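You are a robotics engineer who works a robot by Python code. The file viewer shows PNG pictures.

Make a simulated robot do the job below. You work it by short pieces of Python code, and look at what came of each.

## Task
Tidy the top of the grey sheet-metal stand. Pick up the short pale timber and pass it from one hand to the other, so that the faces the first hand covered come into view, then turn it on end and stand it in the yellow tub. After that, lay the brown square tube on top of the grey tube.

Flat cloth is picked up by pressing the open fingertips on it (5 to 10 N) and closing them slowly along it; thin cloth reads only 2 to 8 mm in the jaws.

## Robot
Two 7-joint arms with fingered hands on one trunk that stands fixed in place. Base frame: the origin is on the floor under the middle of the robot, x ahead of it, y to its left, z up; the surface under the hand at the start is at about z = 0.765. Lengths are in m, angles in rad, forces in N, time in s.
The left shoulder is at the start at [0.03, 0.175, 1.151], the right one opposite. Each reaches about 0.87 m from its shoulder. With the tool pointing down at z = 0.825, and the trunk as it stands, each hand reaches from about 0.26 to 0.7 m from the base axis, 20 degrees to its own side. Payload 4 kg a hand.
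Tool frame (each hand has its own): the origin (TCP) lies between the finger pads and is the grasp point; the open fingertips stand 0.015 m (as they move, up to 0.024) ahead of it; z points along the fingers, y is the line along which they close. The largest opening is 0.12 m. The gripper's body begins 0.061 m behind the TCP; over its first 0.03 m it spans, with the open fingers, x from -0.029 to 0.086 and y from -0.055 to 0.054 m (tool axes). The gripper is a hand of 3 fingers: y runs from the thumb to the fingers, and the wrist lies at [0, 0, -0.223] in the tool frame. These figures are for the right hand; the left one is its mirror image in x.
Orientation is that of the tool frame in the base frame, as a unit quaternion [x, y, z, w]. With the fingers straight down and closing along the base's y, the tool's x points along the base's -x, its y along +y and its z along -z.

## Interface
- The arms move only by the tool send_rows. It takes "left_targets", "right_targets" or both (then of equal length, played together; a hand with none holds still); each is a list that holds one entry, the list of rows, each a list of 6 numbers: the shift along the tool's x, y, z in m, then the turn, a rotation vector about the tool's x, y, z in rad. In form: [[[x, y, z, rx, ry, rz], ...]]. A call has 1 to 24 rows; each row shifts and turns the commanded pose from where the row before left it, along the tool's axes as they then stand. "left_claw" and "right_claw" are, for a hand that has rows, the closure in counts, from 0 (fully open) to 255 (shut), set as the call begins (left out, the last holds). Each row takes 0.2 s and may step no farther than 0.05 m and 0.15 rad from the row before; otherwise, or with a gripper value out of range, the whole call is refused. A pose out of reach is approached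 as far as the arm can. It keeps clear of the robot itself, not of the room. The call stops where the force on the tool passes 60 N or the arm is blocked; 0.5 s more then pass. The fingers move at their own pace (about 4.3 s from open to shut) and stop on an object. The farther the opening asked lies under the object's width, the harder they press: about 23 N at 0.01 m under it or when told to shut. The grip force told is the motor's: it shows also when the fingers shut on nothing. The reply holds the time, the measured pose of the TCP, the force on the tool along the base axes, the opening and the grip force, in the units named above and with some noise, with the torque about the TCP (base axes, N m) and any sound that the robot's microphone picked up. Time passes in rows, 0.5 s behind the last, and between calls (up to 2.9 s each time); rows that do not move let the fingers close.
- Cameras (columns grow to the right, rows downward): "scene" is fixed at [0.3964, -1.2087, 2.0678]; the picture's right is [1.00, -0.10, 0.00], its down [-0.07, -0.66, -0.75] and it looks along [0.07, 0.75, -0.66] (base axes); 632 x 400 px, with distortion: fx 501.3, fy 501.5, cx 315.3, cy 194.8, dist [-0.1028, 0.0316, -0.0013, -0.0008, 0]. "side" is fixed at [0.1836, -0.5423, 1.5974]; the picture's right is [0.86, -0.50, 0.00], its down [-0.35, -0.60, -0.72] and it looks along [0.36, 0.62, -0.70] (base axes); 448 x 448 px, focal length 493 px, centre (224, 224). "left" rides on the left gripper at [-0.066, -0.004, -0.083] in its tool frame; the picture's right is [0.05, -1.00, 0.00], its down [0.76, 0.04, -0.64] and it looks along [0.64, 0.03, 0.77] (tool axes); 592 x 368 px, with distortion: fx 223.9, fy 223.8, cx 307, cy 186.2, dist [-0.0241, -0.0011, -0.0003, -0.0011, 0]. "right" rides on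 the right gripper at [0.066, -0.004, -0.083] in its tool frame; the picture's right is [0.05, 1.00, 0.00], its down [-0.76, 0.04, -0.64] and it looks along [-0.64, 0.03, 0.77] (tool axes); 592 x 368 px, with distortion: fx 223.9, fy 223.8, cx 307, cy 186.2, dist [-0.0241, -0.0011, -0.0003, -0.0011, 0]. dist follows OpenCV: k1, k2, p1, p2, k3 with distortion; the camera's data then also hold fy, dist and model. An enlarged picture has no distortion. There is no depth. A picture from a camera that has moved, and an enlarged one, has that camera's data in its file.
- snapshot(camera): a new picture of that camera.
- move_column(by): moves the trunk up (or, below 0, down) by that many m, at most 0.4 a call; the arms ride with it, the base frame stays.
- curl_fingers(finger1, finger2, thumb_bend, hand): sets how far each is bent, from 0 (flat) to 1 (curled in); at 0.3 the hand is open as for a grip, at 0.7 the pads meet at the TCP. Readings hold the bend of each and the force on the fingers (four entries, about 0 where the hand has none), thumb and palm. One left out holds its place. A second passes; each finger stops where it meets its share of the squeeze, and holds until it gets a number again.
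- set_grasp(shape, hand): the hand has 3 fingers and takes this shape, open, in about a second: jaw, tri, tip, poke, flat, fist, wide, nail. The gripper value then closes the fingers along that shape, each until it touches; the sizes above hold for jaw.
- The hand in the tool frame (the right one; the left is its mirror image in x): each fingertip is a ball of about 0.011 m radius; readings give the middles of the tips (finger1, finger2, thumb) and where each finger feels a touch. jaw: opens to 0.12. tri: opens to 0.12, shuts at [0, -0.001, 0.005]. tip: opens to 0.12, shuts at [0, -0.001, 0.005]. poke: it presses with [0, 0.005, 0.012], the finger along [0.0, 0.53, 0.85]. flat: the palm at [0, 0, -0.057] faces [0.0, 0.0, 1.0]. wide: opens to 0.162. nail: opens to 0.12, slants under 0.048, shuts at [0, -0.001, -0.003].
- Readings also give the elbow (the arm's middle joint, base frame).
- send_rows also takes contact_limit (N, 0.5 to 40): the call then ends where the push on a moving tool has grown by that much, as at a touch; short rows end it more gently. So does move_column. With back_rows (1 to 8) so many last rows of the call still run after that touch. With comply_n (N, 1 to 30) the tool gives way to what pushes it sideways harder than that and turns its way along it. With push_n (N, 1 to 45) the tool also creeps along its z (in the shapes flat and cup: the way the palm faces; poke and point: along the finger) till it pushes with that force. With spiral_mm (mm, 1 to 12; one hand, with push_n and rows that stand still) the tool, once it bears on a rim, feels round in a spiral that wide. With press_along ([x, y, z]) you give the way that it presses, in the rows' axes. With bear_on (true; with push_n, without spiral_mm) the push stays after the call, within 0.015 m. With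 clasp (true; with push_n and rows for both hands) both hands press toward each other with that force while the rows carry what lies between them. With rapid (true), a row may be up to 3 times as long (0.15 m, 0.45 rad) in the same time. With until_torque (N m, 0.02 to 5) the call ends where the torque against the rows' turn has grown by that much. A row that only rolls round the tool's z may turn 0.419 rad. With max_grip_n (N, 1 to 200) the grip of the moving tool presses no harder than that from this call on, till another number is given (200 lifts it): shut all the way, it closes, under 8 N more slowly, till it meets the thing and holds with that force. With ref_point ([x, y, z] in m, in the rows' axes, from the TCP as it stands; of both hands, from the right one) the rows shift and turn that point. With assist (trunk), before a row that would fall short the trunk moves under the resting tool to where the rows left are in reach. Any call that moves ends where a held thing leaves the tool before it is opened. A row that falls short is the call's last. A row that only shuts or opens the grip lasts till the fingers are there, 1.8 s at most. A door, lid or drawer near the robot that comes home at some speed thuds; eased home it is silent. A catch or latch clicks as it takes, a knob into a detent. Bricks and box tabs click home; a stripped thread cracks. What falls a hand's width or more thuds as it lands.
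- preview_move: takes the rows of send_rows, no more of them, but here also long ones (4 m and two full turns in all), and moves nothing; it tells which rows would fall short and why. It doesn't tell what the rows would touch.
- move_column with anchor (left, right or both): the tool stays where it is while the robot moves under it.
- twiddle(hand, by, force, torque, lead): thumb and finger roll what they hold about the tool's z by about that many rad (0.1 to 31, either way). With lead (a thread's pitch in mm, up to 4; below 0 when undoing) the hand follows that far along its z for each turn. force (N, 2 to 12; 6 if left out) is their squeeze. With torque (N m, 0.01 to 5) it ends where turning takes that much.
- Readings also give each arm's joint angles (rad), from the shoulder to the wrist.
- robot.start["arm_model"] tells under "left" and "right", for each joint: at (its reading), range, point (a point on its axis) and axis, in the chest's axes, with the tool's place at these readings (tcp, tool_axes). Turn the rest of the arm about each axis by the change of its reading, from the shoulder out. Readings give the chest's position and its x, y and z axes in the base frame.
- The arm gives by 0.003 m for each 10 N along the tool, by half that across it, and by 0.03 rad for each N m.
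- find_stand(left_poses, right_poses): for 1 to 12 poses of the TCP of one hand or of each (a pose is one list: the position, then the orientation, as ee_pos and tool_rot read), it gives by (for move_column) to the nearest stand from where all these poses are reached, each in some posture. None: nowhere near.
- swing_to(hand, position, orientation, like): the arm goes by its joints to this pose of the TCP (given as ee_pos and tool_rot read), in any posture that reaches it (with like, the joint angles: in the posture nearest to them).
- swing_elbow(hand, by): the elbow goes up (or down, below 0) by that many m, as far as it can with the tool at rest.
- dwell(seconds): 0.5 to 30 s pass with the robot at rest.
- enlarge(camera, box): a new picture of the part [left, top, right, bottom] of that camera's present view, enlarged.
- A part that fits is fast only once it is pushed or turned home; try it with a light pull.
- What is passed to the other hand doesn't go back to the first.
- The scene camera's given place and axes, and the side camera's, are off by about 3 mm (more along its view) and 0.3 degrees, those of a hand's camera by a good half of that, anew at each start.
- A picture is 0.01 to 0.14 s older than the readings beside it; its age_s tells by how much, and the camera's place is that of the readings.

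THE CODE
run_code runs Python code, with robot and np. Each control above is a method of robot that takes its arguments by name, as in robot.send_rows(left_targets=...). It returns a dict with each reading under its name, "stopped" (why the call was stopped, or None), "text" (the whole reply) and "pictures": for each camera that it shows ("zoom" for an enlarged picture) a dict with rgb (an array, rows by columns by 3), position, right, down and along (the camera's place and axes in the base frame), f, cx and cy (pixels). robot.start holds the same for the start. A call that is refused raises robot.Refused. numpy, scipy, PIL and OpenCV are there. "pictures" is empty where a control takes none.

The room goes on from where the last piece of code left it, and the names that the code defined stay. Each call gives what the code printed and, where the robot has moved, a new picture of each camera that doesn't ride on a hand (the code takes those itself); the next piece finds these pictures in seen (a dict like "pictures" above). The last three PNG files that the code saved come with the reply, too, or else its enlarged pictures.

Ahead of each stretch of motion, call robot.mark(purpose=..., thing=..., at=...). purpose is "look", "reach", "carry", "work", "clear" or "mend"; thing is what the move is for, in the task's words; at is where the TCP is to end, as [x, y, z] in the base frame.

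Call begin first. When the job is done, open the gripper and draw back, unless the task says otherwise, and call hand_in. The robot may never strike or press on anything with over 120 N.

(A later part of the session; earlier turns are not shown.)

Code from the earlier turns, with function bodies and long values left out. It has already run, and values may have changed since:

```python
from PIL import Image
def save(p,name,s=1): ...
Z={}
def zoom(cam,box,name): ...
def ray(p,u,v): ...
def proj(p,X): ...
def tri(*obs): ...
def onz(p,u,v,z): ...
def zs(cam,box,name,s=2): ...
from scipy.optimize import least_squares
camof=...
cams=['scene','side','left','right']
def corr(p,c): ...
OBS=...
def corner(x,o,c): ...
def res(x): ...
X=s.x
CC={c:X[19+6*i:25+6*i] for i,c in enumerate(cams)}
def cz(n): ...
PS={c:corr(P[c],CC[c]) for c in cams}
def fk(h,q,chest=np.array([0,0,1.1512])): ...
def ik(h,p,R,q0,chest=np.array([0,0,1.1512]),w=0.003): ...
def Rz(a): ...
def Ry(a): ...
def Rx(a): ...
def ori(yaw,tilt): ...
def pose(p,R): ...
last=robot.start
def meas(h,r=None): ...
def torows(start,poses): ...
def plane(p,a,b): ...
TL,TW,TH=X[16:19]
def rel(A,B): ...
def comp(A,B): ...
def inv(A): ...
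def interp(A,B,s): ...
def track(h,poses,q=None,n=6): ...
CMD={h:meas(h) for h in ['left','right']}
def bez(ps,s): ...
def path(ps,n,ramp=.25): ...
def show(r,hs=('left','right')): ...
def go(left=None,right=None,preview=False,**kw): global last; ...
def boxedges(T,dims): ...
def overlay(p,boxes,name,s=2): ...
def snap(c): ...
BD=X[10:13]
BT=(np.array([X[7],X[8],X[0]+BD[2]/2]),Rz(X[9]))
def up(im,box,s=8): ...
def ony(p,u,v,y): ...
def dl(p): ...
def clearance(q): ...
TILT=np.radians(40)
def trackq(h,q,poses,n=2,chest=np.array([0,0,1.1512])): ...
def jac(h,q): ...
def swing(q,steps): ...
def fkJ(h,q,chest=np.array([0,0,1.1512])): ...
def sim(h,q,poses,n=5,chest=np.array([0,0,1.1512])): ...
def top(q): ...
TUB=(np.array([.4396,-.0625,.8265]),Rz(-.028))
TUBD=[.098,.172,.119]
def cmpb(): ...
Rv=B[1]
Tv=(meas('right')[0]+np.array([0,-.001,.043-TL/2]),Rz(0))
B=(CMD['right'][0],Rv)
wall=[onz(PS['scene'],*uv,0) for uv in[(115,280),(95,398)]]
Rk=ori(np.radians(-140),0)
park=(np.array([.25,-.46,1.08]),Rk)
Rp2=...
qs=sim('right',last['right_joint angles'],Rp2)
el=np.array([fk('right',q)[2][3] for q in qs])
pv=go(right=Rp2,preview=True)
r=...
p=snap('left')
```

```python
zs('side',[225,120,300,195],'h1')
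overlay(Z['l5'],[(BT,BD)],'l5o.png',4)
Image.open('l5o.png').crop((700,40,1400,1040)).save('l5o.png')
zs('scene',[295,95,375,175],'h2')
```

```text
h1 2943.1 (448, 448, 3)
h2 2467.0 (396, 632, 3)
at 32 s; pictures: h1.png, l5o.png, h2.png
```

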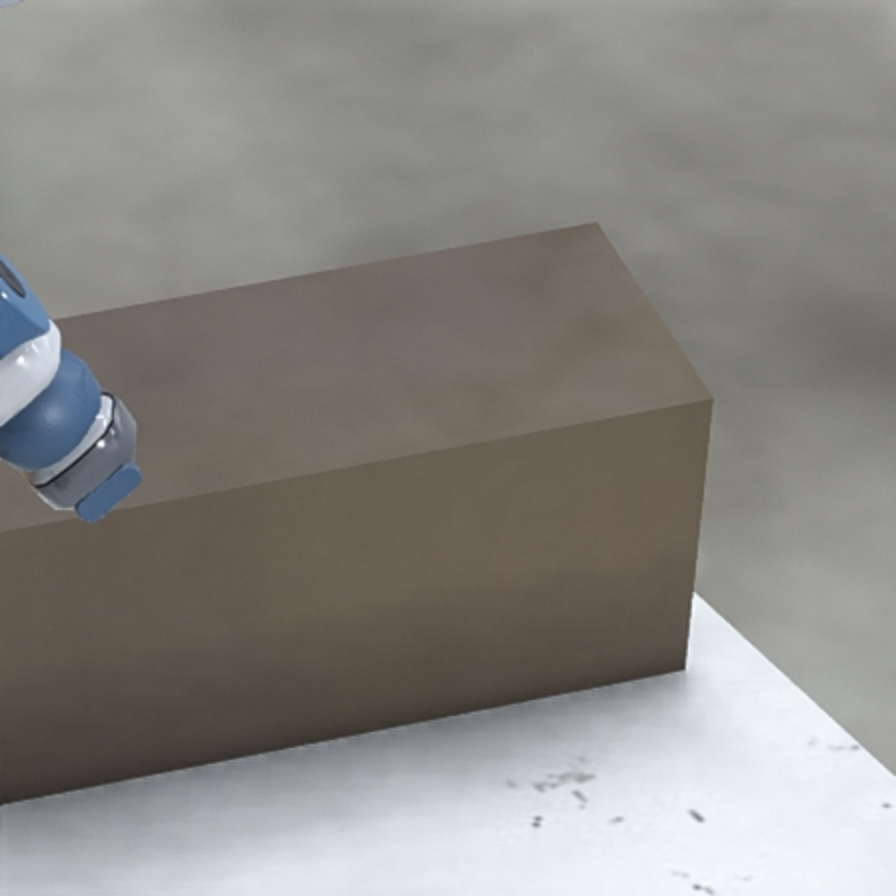

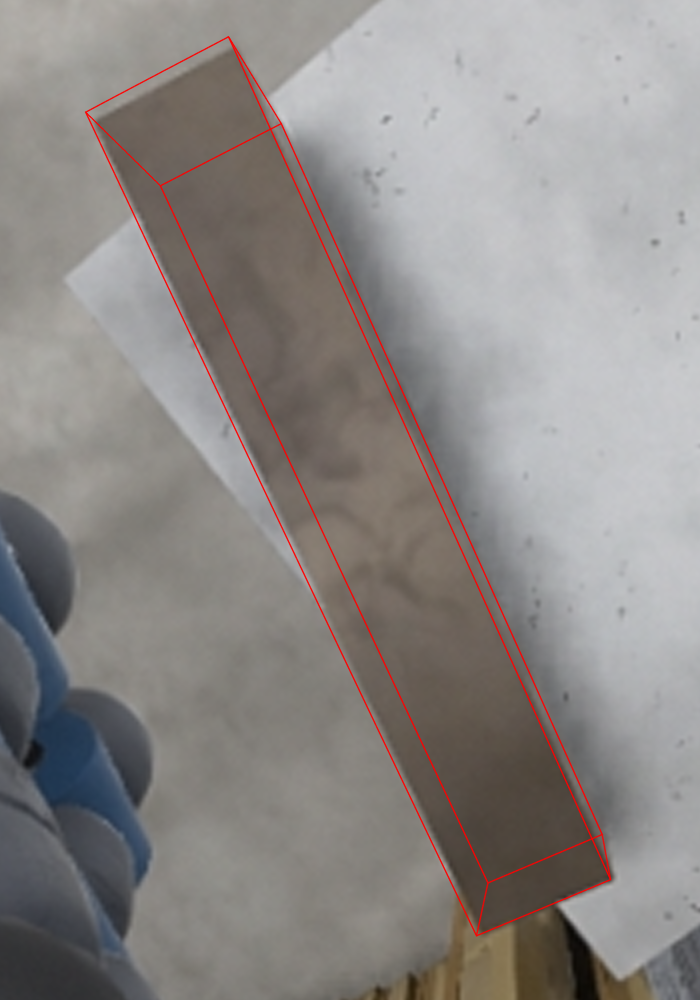

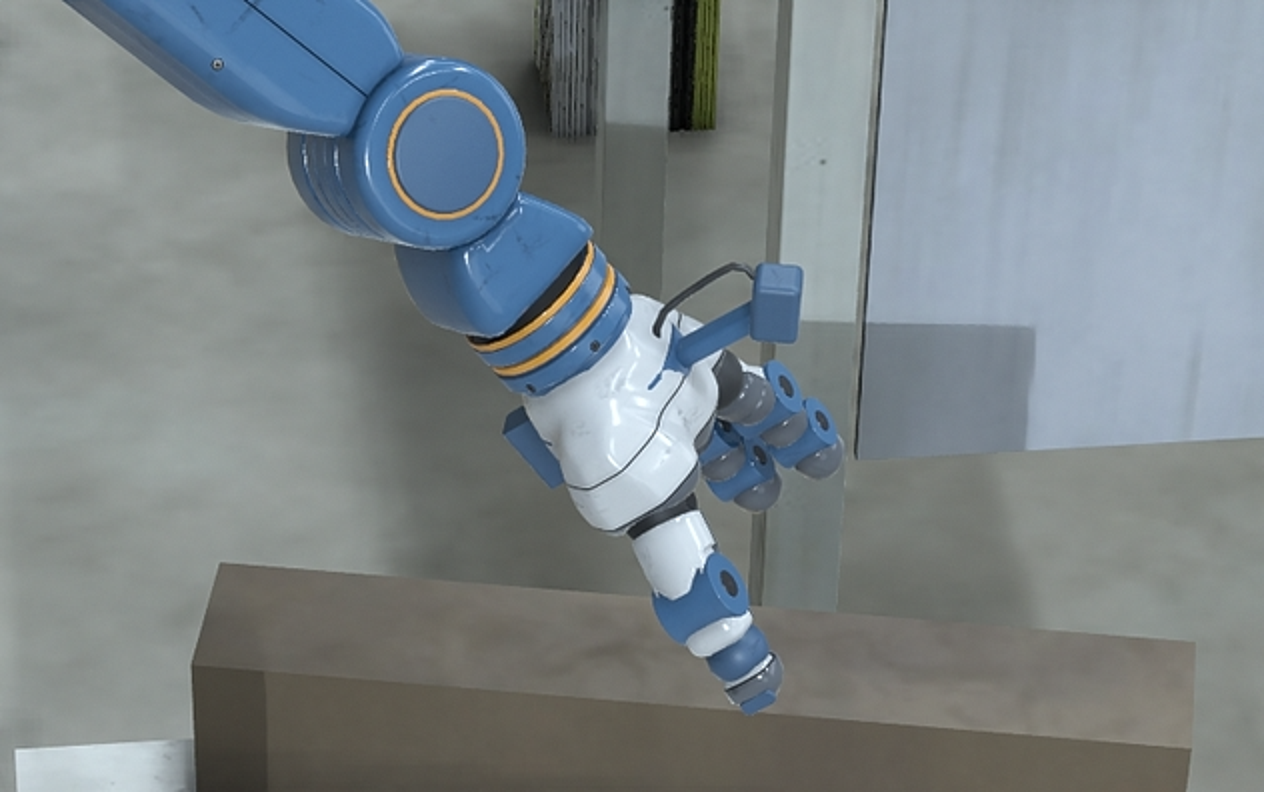

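```python
camof.update({'h1':'side','l5':'left','l1':'left'})
OBS+=[('b',(1,1,1),'h1',298.5,111),('b',(1,-1,1),'h1',356.5,199.5),('b',(1,-1,0),'h1',342.5,334.5),
('b',(1,1,1),'l5',(700+95)/4,(40+121)/4),('b',(1,-1,1),'l5',(700+235)/4,(40+48)/4),('b',(-1,1,1),'l5',(700+482)/4,(40+934)/4),('b',(-1,-1,1),'l5',(700+613)/4,(40+881)/4),
('t',(-1,1,1),'l1',577/2,471/2),('t',(-1,-1,1),'l1',678/2,468/2)]
s=least_squares(res,X,x_scale=0.01);X2=s.x
print(X2[0],'\ngrey',X2[1:7],'\nbrown',X2[7:13],'\ntimber',X2[13:19],np.std(s.fun),np.abs(s.fun).max())
CC={c:X2[19+6*i:25+6*i] for i,c in enumerate(cams)}
z0=.7655
BD=X2[10:13];BT=(np.array([X2[7],X2[8],z0+BD[2]/2]),Rz(X2[9]))
GD=X2[4:7];GT=(np.array([X2[1],X2[2],z0+GD[2]/2]),Rz(X2[3]))
gB=(BT[0]+[0,0,BD[2]/2-.019]-.004*BT[1][:,0],ori(X2[9],TILT))
B_in_L=rel(gB,BT)
BP=(GT[0]+[0,0,GD[2]/2+BD[2]/2]-.010*GT[1][:,0],GT[1]);pL=comp(BP,inv(B_in_L));print(gB[0],pL[0])
def sdbox(p,T,d):
    q=np.abs(T[1].T@(p-T[0]))-np.array(d)/2;return np.linalg.norm(np.maximum(q,0))+min(q.max(),0)
def rep(q,pp):
    _,_,pts=fk('left',q);Bt=comp(pp,B_in_L)
    arm=[pts[4]+s*(pts[5]-pts[4]) for s in np.linspace(0,1,12)]+[pts[3],pts[6]]
    tube=[a+(b-a)*t for a,b in boxedges(Bt,BD) for t in np.linspace(0,1,15)]
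    return 'bundle %s arm-timber %.3f tube-timber %.3f tube-tub %.3f tube-grey %.3f reach %.3f'%(np.array(clearance(q)),min(sdbox(a,Tv,[TH,TW,TL]) for a in arm),min(sdbox(a,Tv,[TH,TW,TL]) for a in tube),min(sdbox(a,TUB,TUBD) for a in tube),min(sdbox(a,GT,GD) for a in tube),np.linalg.norm(pp[0]-.223*pp[1][:,2]-pts[1]))
Lp2=path([CMD['left'],(gB[0]+[0,0,.09],gB[1]),(gB[0]+[0,0,.08],gB[1]),gB],8)
qt=top(last['left_joint angles']);print(qt,fk('left',qt)[2][3])
o=sim('left',qt,Lp2)
for q,pp in zip(o,Lp2):print(pp[0],q.round(2),np.array(clearance(q)))
from scipy.interpolate import PchipInterpolator
def spl(W,n,ramp=.2):
    W=np.array(W,float);d=np.r_[0,np.cumsum(np.linalg.norm(np.diff(W[:,:3],axis=0),axis=1))]
    f=PchipInterpolator(d/d[-1],W);t=(np.arange(n)+.5)/n;v=np.minimum(1,np.minimum(t,1-t)/ramp);u=np.cumsum(v)/v.sum()
    return [(w[:3],ori(w[3],TILT)) for w in f(np.minimum(u,1))]
W=[[*gB[0],X2[9]],[gB[0][0],gB[0][1],gB[0][2]+.025,X2[9]],[.72,.22,.98,-.15],[.735,.09,1.02,-.05],[.725,-.02,1.02,.03],[.695,-.13,.965,.08],[*(pL[0]+[0,0,.035]),X2[3]]]
Lp3=spl(W,24)
for q,pp in zip(sim('left',o[-1],Lp3+[pL]),Lp3+[pL]):print(pp[0],q.round(2),fk('left',q)[2][3],rep(q,pp))
pv=go(left=[Lp2[3],gB]+Lp3[1::2]+[pL],preview=True)
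```

```text
0.7648178019737446 
grey [ 0.6985 -0.176   0.0927  0.347   0.0845  0.0545] 
brown [ 0.6535  0.3619 -0.2347  0.4026  0.0696  0.0744] 
timber [ 0.628   0.3719 -0.2316  0.2533  0.0498  0.0289] 0.6375492325780244 2.1648486680153383
[0.6496 0.3628 0.8209] [ 0.6846 -0.1773  0.8753]
[ 0.0921  0.9175 -0.3899  1.4139  1.1615  0.3446 -0.0388] [0.3115 0.2727 1.303 ]
[0.668  0.3151 0.9236] [ 0.12  0.91 -0.37  1.41  1.18  0.34 -0.07] [0.146 0.13 ]
[0.6622 0.3303 0.9187] [ 0.16  0.91 -0.35  1.42  1.19  0.35 -0.12] [0.138 0.123]
[0.655  0.3488 0.908 ] [ 0.23  0.91 -0.31  1.41  1.22  0.35 -0.19] [0.129 0.112]
[0.651  0.3593 0.8887] [ 0.29  0.94 -0.27  1.39  1.25  0.35 -0.27] [0.126 0.104]
[0.6499 0.3621 0.8662] [ 0.34  0.99 -0.22  1.37  1.29  0.33 -0.34] [0.125 0.1  ]
[0.6496 0.3627 0.8435] [ 0.38  1.04 -0.19  1.34  1.32  0.31 -0.41] [0.124 0.096]
[0.6496 0.3628 0.8265] [ 0.4   1.08 -0.16  1.31  1.35  0.3  -0.45] [0.124 0.094]
[0.6496 0.3628 0.8209] [ 0.41  1.09 -0.15  1.3   1.35  0.29 -0.46] [0.124 0.093]
[0.6496 0.3628 0.8247] [ 0.4   1.08 -0.16  1.31  1.35  0.3  -0.45] [0.3125 0.3376 1.2256] bundle [0.124 0.094] arm-timber 0.381 tube-timber 0.356 tube-tub 0.334 tube-grey 0.400 reach 0.552
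[0.6496 0.3628 0.8363] [ 0.39  1.05 -0.17  1.33  1.33  0.3  -0.42] [0.3112 0.3352 1.2354] bundle [0.124 0.095] arm-timber 0.382 tube-timber 0.356 tube-tub 0.334 tube-grey 0.400 reach 0.548
[0.6499 0.3624 0.8526] [ 0.36  1.02 -0.2   1.35  1.31  0.32 -0.38] [0.3092 0.3309 1.2488] bundle [0.125 0.098] arm-timber 0.383 tube-timber 0.356 tube-tub 0.333 tube-grey 0.400 reach 0.544
[0.6539 0.3564 0.8734] [ 0.31  0.98 -0.24  1.37  1.28  0.32 -0.31] [0.3085 0.3213 1.2644] bundle [0.127 0.104] arm-timber 0.380 tube-timber 0.350 tube-tub 0.328 tube-grey 0.394 reach 0.541
[0.6645 0.3396 0.8986] [ 0.22  0.95 -0.3   1.38  1.24  0.33 -0.19] [0.3106 0.3022 1.2812] bundle [0.136 0.117] arm-timber 0.368 tube-timber 0.335 tube-tub 0.313 tube-grey 0.379 reach 0.539
[0.6799 0.3136 0.9234] [ 0.11  0.94 -0.37  1.38  1.19  0.33 -0.04] [0.3149 0.2749 1.2949] bundle [0.151 0.133] arm-timber 0.348 tube-timber 0.311 tube-tub 0.290 tube-grey 0.358 reach 0.540
[0.6965 0.2826 0.9455] [-0.02  0.95 -0.47  1.35  1.14  0.34  0.13] [0.3196 0.2426 1.3041] bundle [0.171 0.152] arm-timber 0.326 tube-timber 0.281 tube-tub 0.260 tube-grey 0.336 reach 0.544
[0.7109 0.2501 0.9646] [-0.14  0.98 -0.56  1.32  1.1   0.35  0.3 ] [0.3227 0.2091 1.3093] bundle [0.195 0.171] arm-timber 0.304 tube-timber 0.248 tube-tub 0.228 tube-grey 0.315 reach 0.549
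[0.7201 0.2195 0.9802] [-0.25  1.01 -0.65  1.3   1.07  0.36  0.45] [0.3226 0.179  1.313 ] bundle [0.216 0.186] arm-timber 0.285 tube-timber 0.216 tube-tub 0.198 tube-grey 0.296 reach 0.553
[0.7257 0.1887 0.9945] [-0.35  1.04 -0.73  1.29  1.04  0.38  0.59] [0.3199 0.1492 1.3158] bundle [0.237 0.198] arm-timber 0.268 tube-timber 0.184 tube-tub 0.170 tube-grey 0.278 reach 0.555
[0.7306 0.1549 1.0077] [-0.46  1.09 -0.82  1.26  1.02  0.4   0.75] [0.3158 0.1166 1.3148] bundle [0.262 0.212] arm-timber 0.252 tube-timber 0.149 tube-tub 0.141 tube-grey 0.259 reach 0.559
[0.734  0.1197 1.0171] [-0.55  1.15 -0.91  1.23  0.99  0.43  0.91] [0.3105 0.0845 1.3092] bundle [0.287 0.221] arm-timber 0.236 tube-timber 0.116 tube-tub 0.117 tube-grey 0.239 reach 0.564
[0.735  0.0847 1.02  ] [-0.63  1.21 -0.98  1.19  0.97  0.46  1.06] [0.3048 0.0553 1.2995] bundle [0.311 0.229] arm-timber 0.220 tube-timber 0.088 tube-tub 0.098 tube-grey 0.217 reach 0.570
[0.7331 0.0491 1.02  ] [-0.7   1.28 -1.05  1.16  0.96  0.48  1.21] [0.2974 0.0275 1.2875] bundle [0.334 0.233] arm-timber 0.206 tube-timber 0.069 tube-tub 0.090 tube-grey 0.195 reach 0.575
[0.7294 0.0132 1.02  ] [-0.77  1.36 -1.12  1.11  0.94  0.52  1.36] [0.2887 0.0021 1.274 ] bundle [0.356 0.237] arm-timber 0.198 tube-timber 0.065 tube-tub 0.089 tube-grey 0.175 reach 0.581
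[ 0.7248 -0.0211  1.02  ] [-0.82  1.42 -1.18  1.06  0.92  0.57  1.51] [ 0.2805 -0.0181  1.2599] bundle [0.375 0.238] arm-timber 0.194 tube-timber 0.059 tube-tub 0.086 tube-grey 0.159 reach 0.589
[ 0.7178 -0.0539  1.0131] [-0.86  1.49 -1.22  1.01  0.91  0.61  1.63] [ 0.2727 -0.0353  1.2445] bundle [0.391 0.238] arm-timber 0.184 tube-timber 0.051 tube-tub 0.078 tube-grey 0.142 reach 0.595
[ 0.7083 -0.0858  0.9968] [-0.89  1.56 -1.25  0.97  0.9   0.63  1.75] [ 0.2649 -0.051   1.2259] bundle [0.406 0.238] arm-timber 0.171 tube-timber 0.045 tube-tub 0.059 tube-grey 0.122 reach 0.600
[ 0.6989 -0.1154  0.9762] [-0.91  1.64 -1.28  0.91  0.89  0.65  1.86] [ 0.2591 -0.0628  1.2045] bundle [0.419 0.238] arm-timber 0.160 tube-timber 0.060 tube-tub 0.037 tube-grey 0.101 reach 0.607
[ 0.6926 -0.14    0.9565] [-0.91  1.71 -1.32  0.83  0.88  0.67  1.98] [ 0.2577 -0.0679  1.183 ] bundle [0.425 0.238] arm-timber 0.154 tube-timber 0.081 tube-tub 0.016 tube-grey 0.081 reach 0.615
[ 0.6887 -0.1573  0.9379] [-0.9   1.76 -1.35  0.74  0.86  0.7   2.07] [ 0.2595 -0.0679  1.1639] bundle [0.428 0.238] arm-timber 0.148 tube-timber 0.097 tube-tub 0.003 tube-grey 0.063 reach 0.622
[ 0.6863 -0.1687  0.9229] [-0.88  1.81 -1.38  0.66  0.85  0.72  2.14] [ 0.2627 -0.0651  1.149 ] bundle [0.427 0.238] arm-timber 0.142 tube-timber 0.108 tube-tub 0.002 tube-grey 0.048 reach 0.628
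[ 0.685  -0.1752  0.9135] [-0.86  1.83 -1.39  0.61  0.84  0.73  2.19] [ 0.2658 -0.0619  1.1395] bundle [0.425 0.238] arm-timber 0.138 tube-timber 0.115 tube-tub 0.009 tube-grey 0.038 reach 0.632
[ 0.6846 -0.1773  0.9103] [-0.85  1.84 -1.4   0.59  0.83  0.74  2.21] [ 0.267  -0.0604  1.1362] bundle [0.425 0.238] arm-timber 0.136 tube-timber 0.117 tube-tub 0.011 tube-grey 0.035 reach 0.633
[ 0.6846 -0.1773  0.8753] [-0.79  1.91 -1.43  0.49  0.82  0.73  2.28] [ 0.2749 -0.0491  1.1112] bundle [0.417 0.238] arm-timber 0.114 tube-timber 0.117 tube-tub 0.011 tube-grey 0.000 reach 0.638
left 15 max step 0.082 0.055
every row is in reach
left fingertips at the last pose, as now bent (base frame): [[0.691, -0.11, 0.879], [0.668, -0.112, 0.86], [0.691, -0.245, 0.869]]
at 32 s; pictures: scene, side
```

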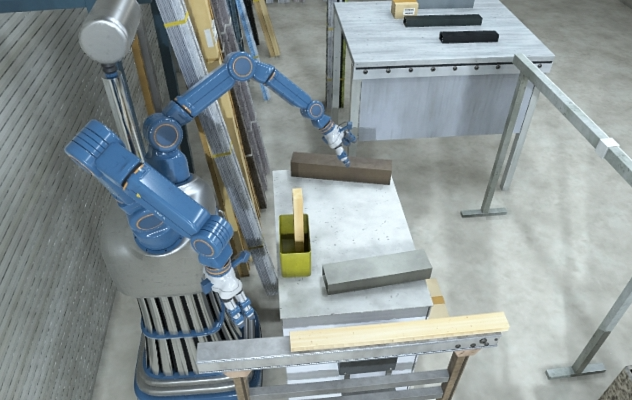

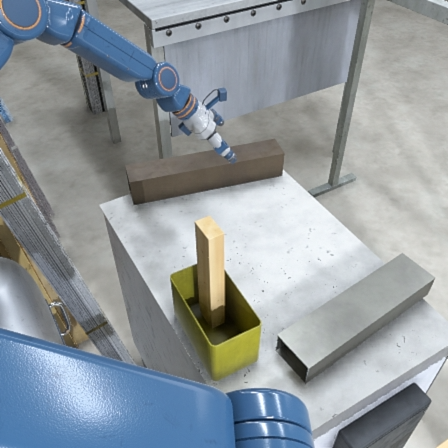

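```python
robot.mark(purpose='reach',thing='brown square tube',at=[float(v) for v in gB[0]])
last=robot.swing_elbow(hand='left',by=0.025);show(last,['left'])
o=sim('left',last['left_joint angles'],Lp2)
for q,pp in zip(o,Lp2):print(pp[0],q.round(2),fk('left',q)[2][3],np.array(clearance(q)))
```

```text
t 33.3 stopped None chest [0.0002, 0.0002, 1.1515]
left pos [0.6712 0.3104 0.9248] err [ 0.0012  0.0004 -0.0002] roterr [ 0.0044  0.0048 -0.0066]
   {'contact_force': [-0.1, 0.4, -0.2], 'ft_torque': [0.0, -0.02, 0.01], 'opening': 0.1129, 'grasp_force': 0.1, 'bend': [0.33, 0.33, 0.33], 'finger forces': [0.0, 0.1, 0.1, 0.0, 0.0, 0.1], 'fingertips': [[-0.0146, 0.0665, 0.0052], [0.0158, 0.066, 0.0053], [0.0006, -0.068, 0.0039]], 'joint angles': [0.269, 0.883, -0.103, 1.412, 0.674, 0.22, 0.293], 'elbow': [0.2977, 0.3059, 1.2966]}
[0.668  0.3151 0.9236] [ 0.3   0.88 -0.08  1.41  0.68  0.22  0.27] [0.2963 0.3173 1.295 ] [0.123 0.103]
[0.6622 0.3303 0.9187] [ 0.36  0.88 -0.04  1.42  0.67  0.21  0.23] [0.291  0.3307 1.2908] [0.116 0.093]
[0.655  0.3488 0.908 ] [0.43 0.89 0.02 1.41 0.67 0.21 0.17] [0.2851 0.3477 1.2814] [0.109 0.08 ]
[0.651  0.3593 0.8887] [0.5  0.93 0.07 1.39 0.67 0.19 0.12] [0.2835 0.3608 1.2654] [0.106 0.071]
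[0.6499 0.3621 0.8662] [0.54 0.98 0.11 1.37 0.67 0.17 0.08] [0.2851 0.3689 1.2467] [0.107 0.066]
[0.6496 0.3627 0.8435] [0.58 1.03 0.15 1.34 0.66 0.15 0.05] [0.2873 0.3745 1.2272] [0.107 0.062]
[0.6496 0.3628 0.8265] [0.6  1.08 0.17 1.31 0.65 0.14 0.02] [0.2889 0.3776 1.2121] [0.106 0.06 ]
[0.6496 0.3628 0.8209] [0.61 1.09 0.18 1.3  0.65 0.13 0.02] [0.2894 0.3785 1.207 ] [0.106 0.06 ]
at 33 s; pictures: scene, side
```

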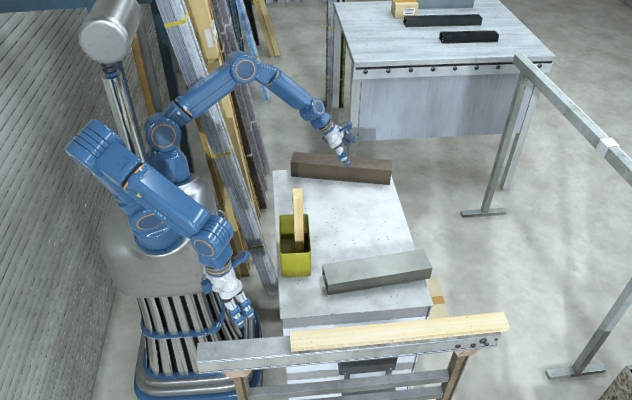

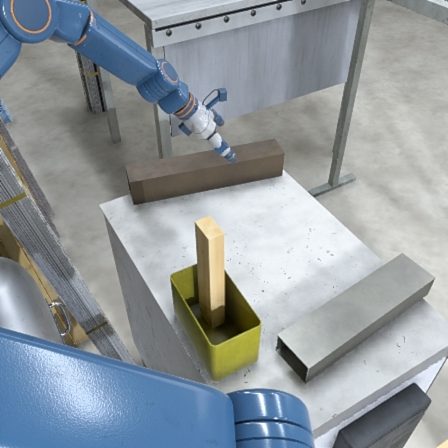

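```python
last=robot.swing_elbow(hand='left',by=0.10);show(last,['left'])
o=sim('left',last['left_joint angles'],Lp2)
for q,pp in zip(o,Lp2):print(pp[0],q.round(2),fk('left',q)[2][3],np.array(clearance(q)))
```

```text
t 34.3 stopped None chest [0.0003, -0.0003, 1.1512]
left pos [0.6697 0.3095 0.924 ] err [-0.0003 -0.0005 -0.001 ] roterr [ 0.0044  0.0048 -0.0066]
   {'contact_force': [-0.9, 0.4, -0.5], 'ft_torque': [-0.01, 0.05, 0.04], 'opening': 0.1129, 'grasp_force': 0.1, 'bend': [0.33, 0.33, 0.33], 'finger forces': [0.0, 0.0, 0.0, 0.1, 0.0, 0.0], 'fingertips': [[-0.0146, 0.0665, 0.0052], [0.0158, 0.066, 0.0053], [0.0006, -0.068, 0.0039]], 'joint angles': [0.103, 0.913, -0.374, 1.412, 1.141, 0.337, -0.028], 'elbow': [0.3108, 0.2741, 1.303], 'hand out of reach, approached as far as the arm can': 'row 1'}
[0.668  0.3151 0.9236] [ 0.13  0.91 -0.35  1.41  1.16  0.33 -0.05] [0.3094 0.2811 1.3012] [0.144 0.129]
[0.6622 0.3303 0.9187] [ 0.18  0.91 -0.33  1.42  1.17  0.34 -0.11] [0.3061 0.2934 1.2982] [0.136 0.121]
[0.655  0.3488 0.908 ] [ 0.24  0.91 -0.29  1.41  1.19  0.34 -0.18] [0.3028 0.309  1.2906] [0.128 0.11 ]
[0.651  0.3593 0.8887] [ 0.3   0.94 -0.25  1.39  1.23  0.33 -0.26] [0.3032 0.3216 1.2763] [0.124 0.102]
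[0.6499 0.3621 0.8662] [ 0.35  0.99 -0.2   1.37  1.26  0.32 -0.33] [0.3058 0.3302 1.2591] [0.123 0.097]
[0.6496 0.3627 0.8435] [ 0.39  1.03 -0.16  1.34  1.3   0.3  -0.39] [0.3086 0.3367 1.2408] [0.123 0.094]
[0.6496 0.3628 0.8265] [ 0.42  1.07 -0.13  1.31  1.32  0.28 -0.44] [0.3105 0.3407 1.2265] [0.122 0.091]
[0.6496 0.3628 0.8209] [ 0.43  1.09 -0.13  1.3   1.32  0.28 -0.45] [0.3111 0.3419 1.2216] [0.122 0.09 ]
at 34 s; pictures: scene, side
```

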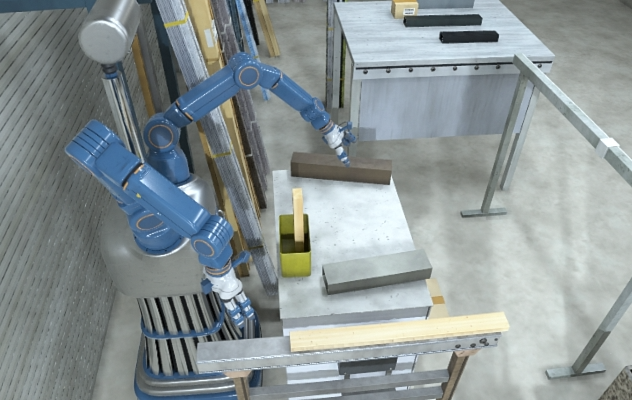

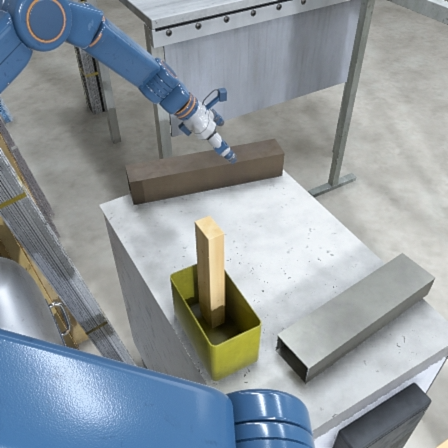

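```python
W=[[*gB[0],X2[9]],[gB[0][0],gB[0][1],gB[0][2]+.025,X2[9]],[.72,.22,.97,-.15],[.737,.09,1.01,-.05],[.733,-.02,1.015,.03],[.705,-.13,.995,.08],[*(pL[0]+[0,0,.09]),X2[3]]]
Lp3=spl(W,24)
pv=go(left=Lp2[1::2]+Lp3[1::2]+[pL],preview=True)
if 'every row is in reach' in pv['text']:
    robot.mark(purpose='reach',thing='brown square tube',at=[float(v) for v in gB[0]])
    r=go(left=Lp2)
    p=snap('left');Z['l10']=p;overlay(p,[(BT,BD)],'l10.png')
    p=robot.enlarge(camera='side',box=[110,60,300,230])['pictures']['zoom'];overlay(corr(p,CC['side']),[(BT,BD)],'g1.png')
```

```text
left 17 max step 0.09 0.052
every row is in reach
left fingertips at the last pose, as now bent (base frame): [[0.691, -0.11, 0.879], [0.669, -0.112, 0.86], [0.691, -0.245, 0.869]]
left 8 max step 0.023 0.006
t 36.5 stopped None chest [0.0001, -0.0001, 1.151]
left pos [0.6479 0.3605 0.8214] err [-0.0017 -0.0023  0.0005] roterr [ 0.0102  0.0044 -0.0028]
   {'contact_force': [-0.4, 1.1, 0.6], 'ft_torque': [0.03, 0.04, -0.02], 'opening': 0.1129, 'grasp_force': 0.2, 'bend': [0.33, 0.33, 0.33], 'finger forces': [0.0, 0.6, 0.0, 0.0, 0.0, 0.0], 'fingertips': [[-0.0146, 0.0665, 0.0052], [0.0158, 0.066, 0.0053], [0.0006, -0.068, 0.0039]], 'touch': [None, [0.0203, 0.0382, -0.0419], None], 'joint angles': [0.424, 1.082, -0.119, 1.312, 1.321, 0.264, -0.457], 'elbow': [0.309, 0.3408, 1.2242], "joints allow a turn about the tool's z of": [4.538, -3.491]}
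at 37 s; pictures: scene, side, l10.png, g1.png
```

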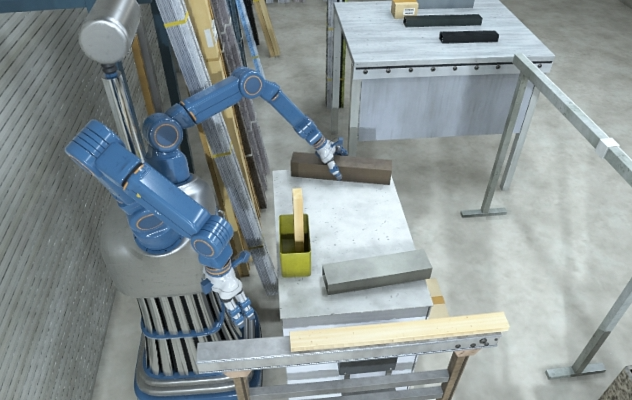

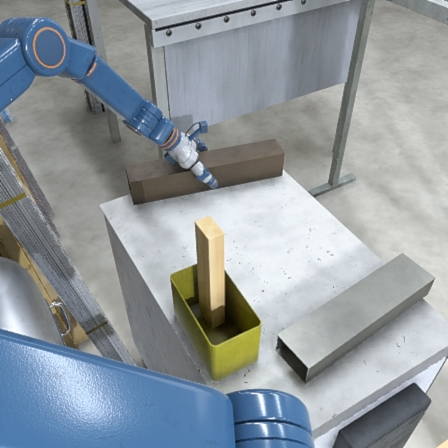

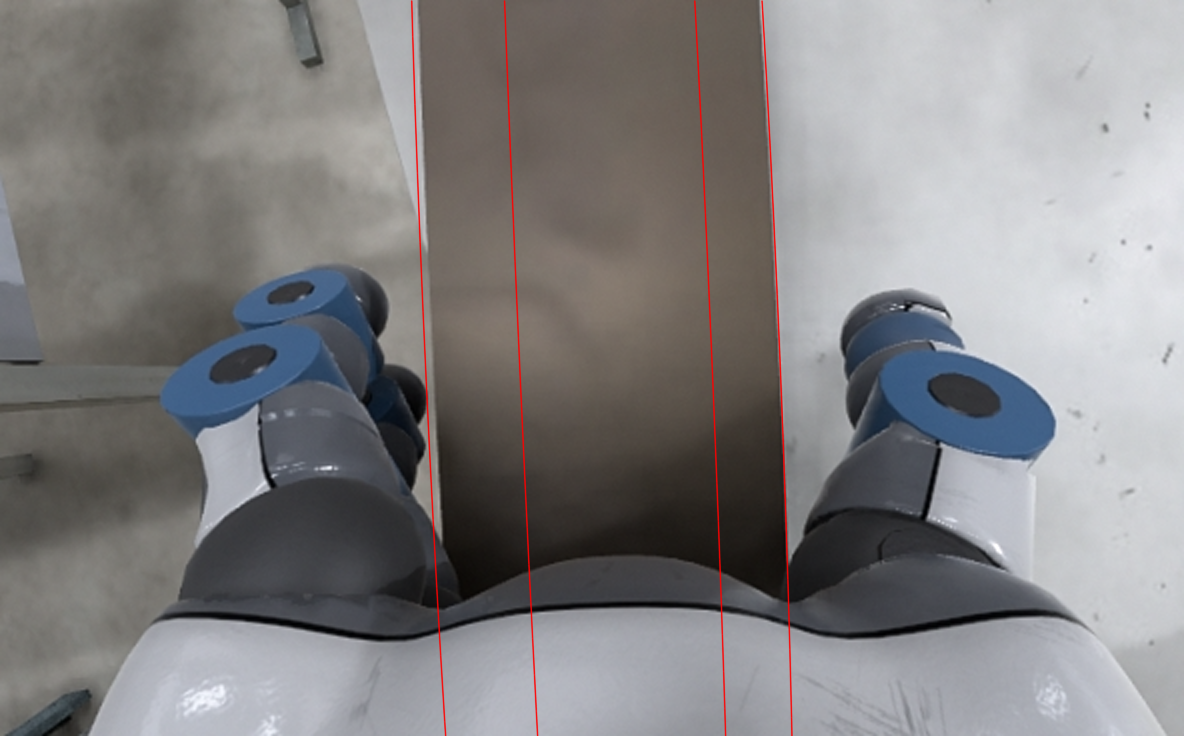

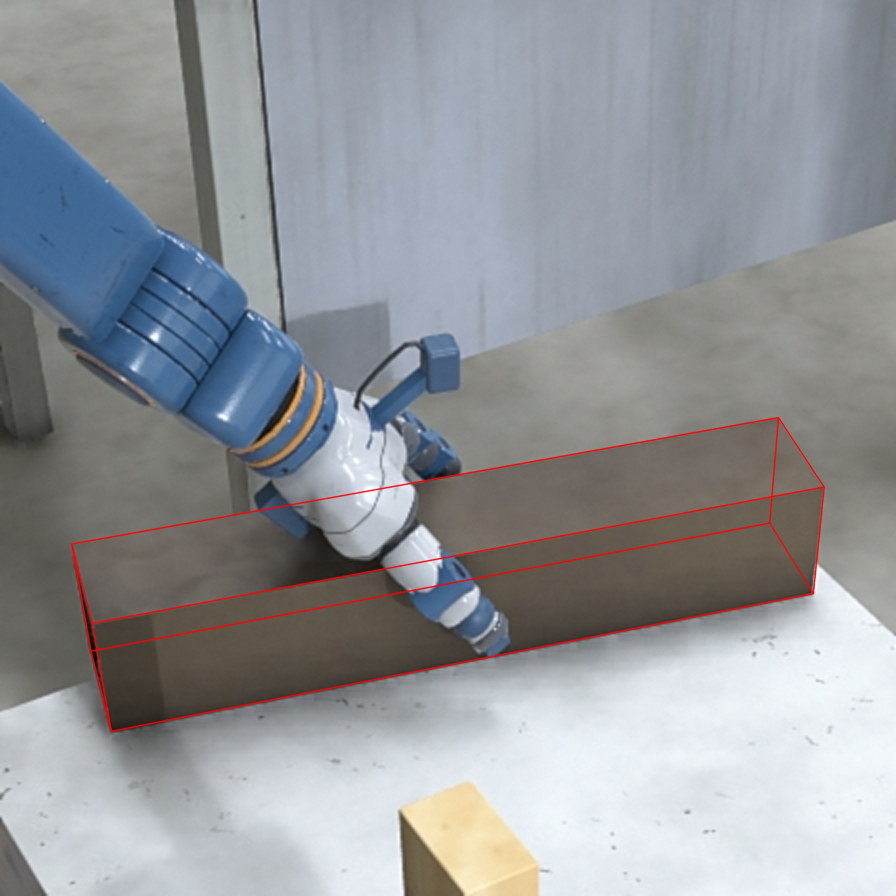

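```python
CMD['left']=meas('left')
gB2=(np.array([.6500,.3625,.8243]),gB[1])
r=go(left=[gB2]*6,left_claw=150)
p=snap('left');Z['l11']=p;overlay(p,[(BT,BD)],'l10.png')
```

```text
left 6 max step 0.004 0.011
t 38.2 stopped None chest [0.0003, -0.0001, 1.151]
left pos [0.6528 0.3621 0.8237] err [ 0.0028 -0.0004 -0.0006] roterr [-0.0058 -0.002  -0.0019]
   {'contact_force': [0.0, -0.5, 0.1], 'mean force': [0.12, -0.65, 0.34], 'ft_torque': [0.02, 0.06, 0.01], 'opening': 0.0717, 'grasp_force': 23.1, 'bend': [0.47, 0.43, 0.5], 'finger forces': [13.7, 3.5, 0.0, 0.0, 18.0, 0.0], 'fingertips': [[-0.0158, 0.0446, 0.0047], [0.0146, 0.0483, 0.0073], [-0.0005, -0.0415, 0.002]], 'touch': [[-0.0163, 0.0378, 0.0054], [0.0187, 0.0385, -0.038], [-0.0006, -0.0319, 0.0025]], 'joint angles': [0.419, 1.084, -0.134, 1.295, 1.306, 0.291, -0.421], 'elbow': [0.3086, 0.3429, 1.2241], "joints allow a turn about the tool's z of": [4.538, -3.491]}
at 38 s; pictures: scene, side, l10.png
```

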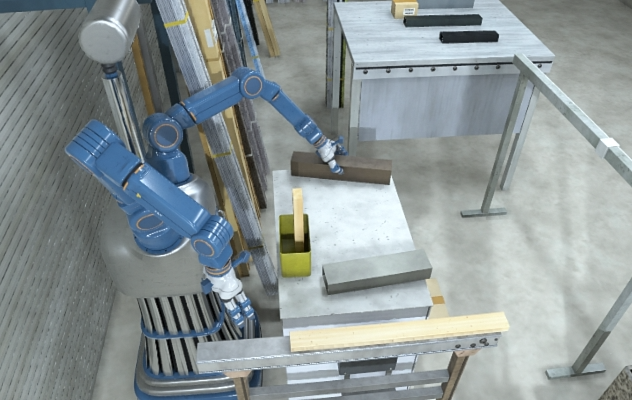

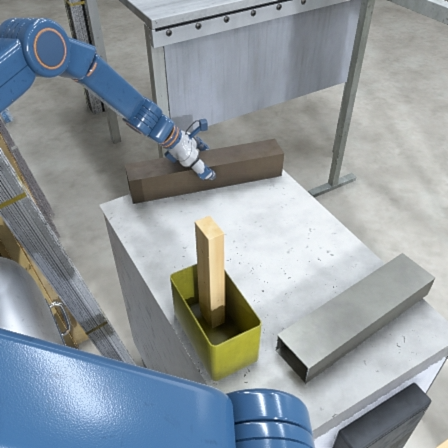

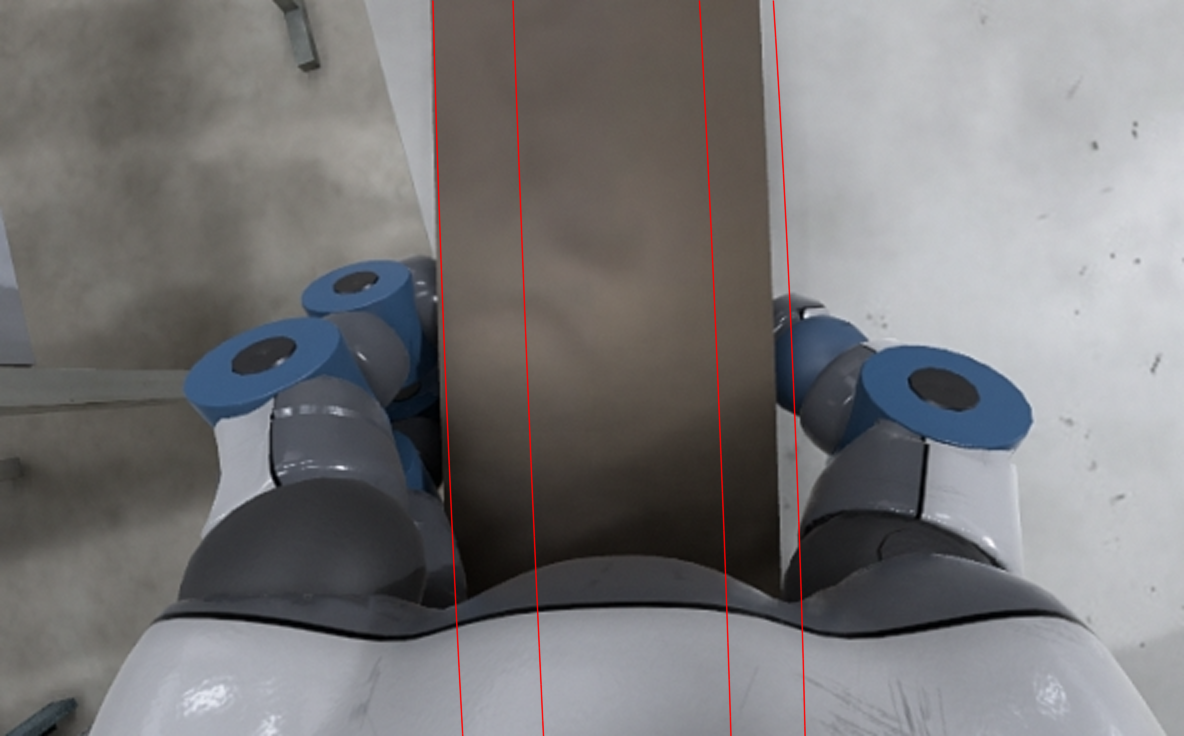

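```python
robot.mark(purpose='carry',thing='brown square tube',at=[float(v) for v in pL[0]])
B_in_L=rel(meas('left'),(BT[0]+.002*BT[1][:,1],BT[1]))
r=go(left=[(gB2[0]+[0,0,dz],gB2[1]) for dz in(.003,.009,.017,.025)])
Bn=comp(meas('left'),B_in_L)
p=snap('left');Z['l12']=p;overlay(p,[(Bn,BD)],'l10.png')
p=robot.enlarge(camera='side',box=[110,60,300,230])['pictures']['zoom'];overlay(corr(p,CC['side']),[(Bn,BD)],'g1.png')
p=robot.enlarge(camera='scene',box=[280,120,400,195])['pictures']['zoom'];overlay(corr(p,CC['scene']),[(Bn,BD)],'g2.png')
```

```text
left 4 max step 0.008 0.0
t 39.4 stopped None chest [0.0007, 0.0002, 1.151]
left pos [0.6523 0.3649 0.8484] err [ 0.0023  0.0024 -0.0009] roterr [-0.0058 -0.002  -0.0019]
   {'contact_force': [-0.8, 1.0, -5.6], 'ft_torque': [-0.02, 0.03, -0.01], 'opening': 0.069, 'grasp_force': 22.6, 'bend': [0.47, 0.44, 0.5], 'finger forces': [17.2, 0.9, 0.0, 0.0, 18.1, 0.2], 'fingertips': [[-0.017, 0.0442, 0.0053], [0.0146, 0.0491, 0.0069], [-0.0005, -0.0415, 0.002]], 'touch': [[-0.0165, 0.0391, 0.0063], [0.0201, 0.0398, -0.0351], [0.0002, -0.0317, 0.0023]], 'joint angles': [0.386, 1.026, -0.175, 1.332, 1.269, 0.316, -0.356], 'elbow': [0.3081, 0.3346, 1.2425], "joints allow a turn about the tool's z of": [4.538, -3.316]}
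at 39 s; pictures: scene, side, l10.png, g1.png, g2.png
```

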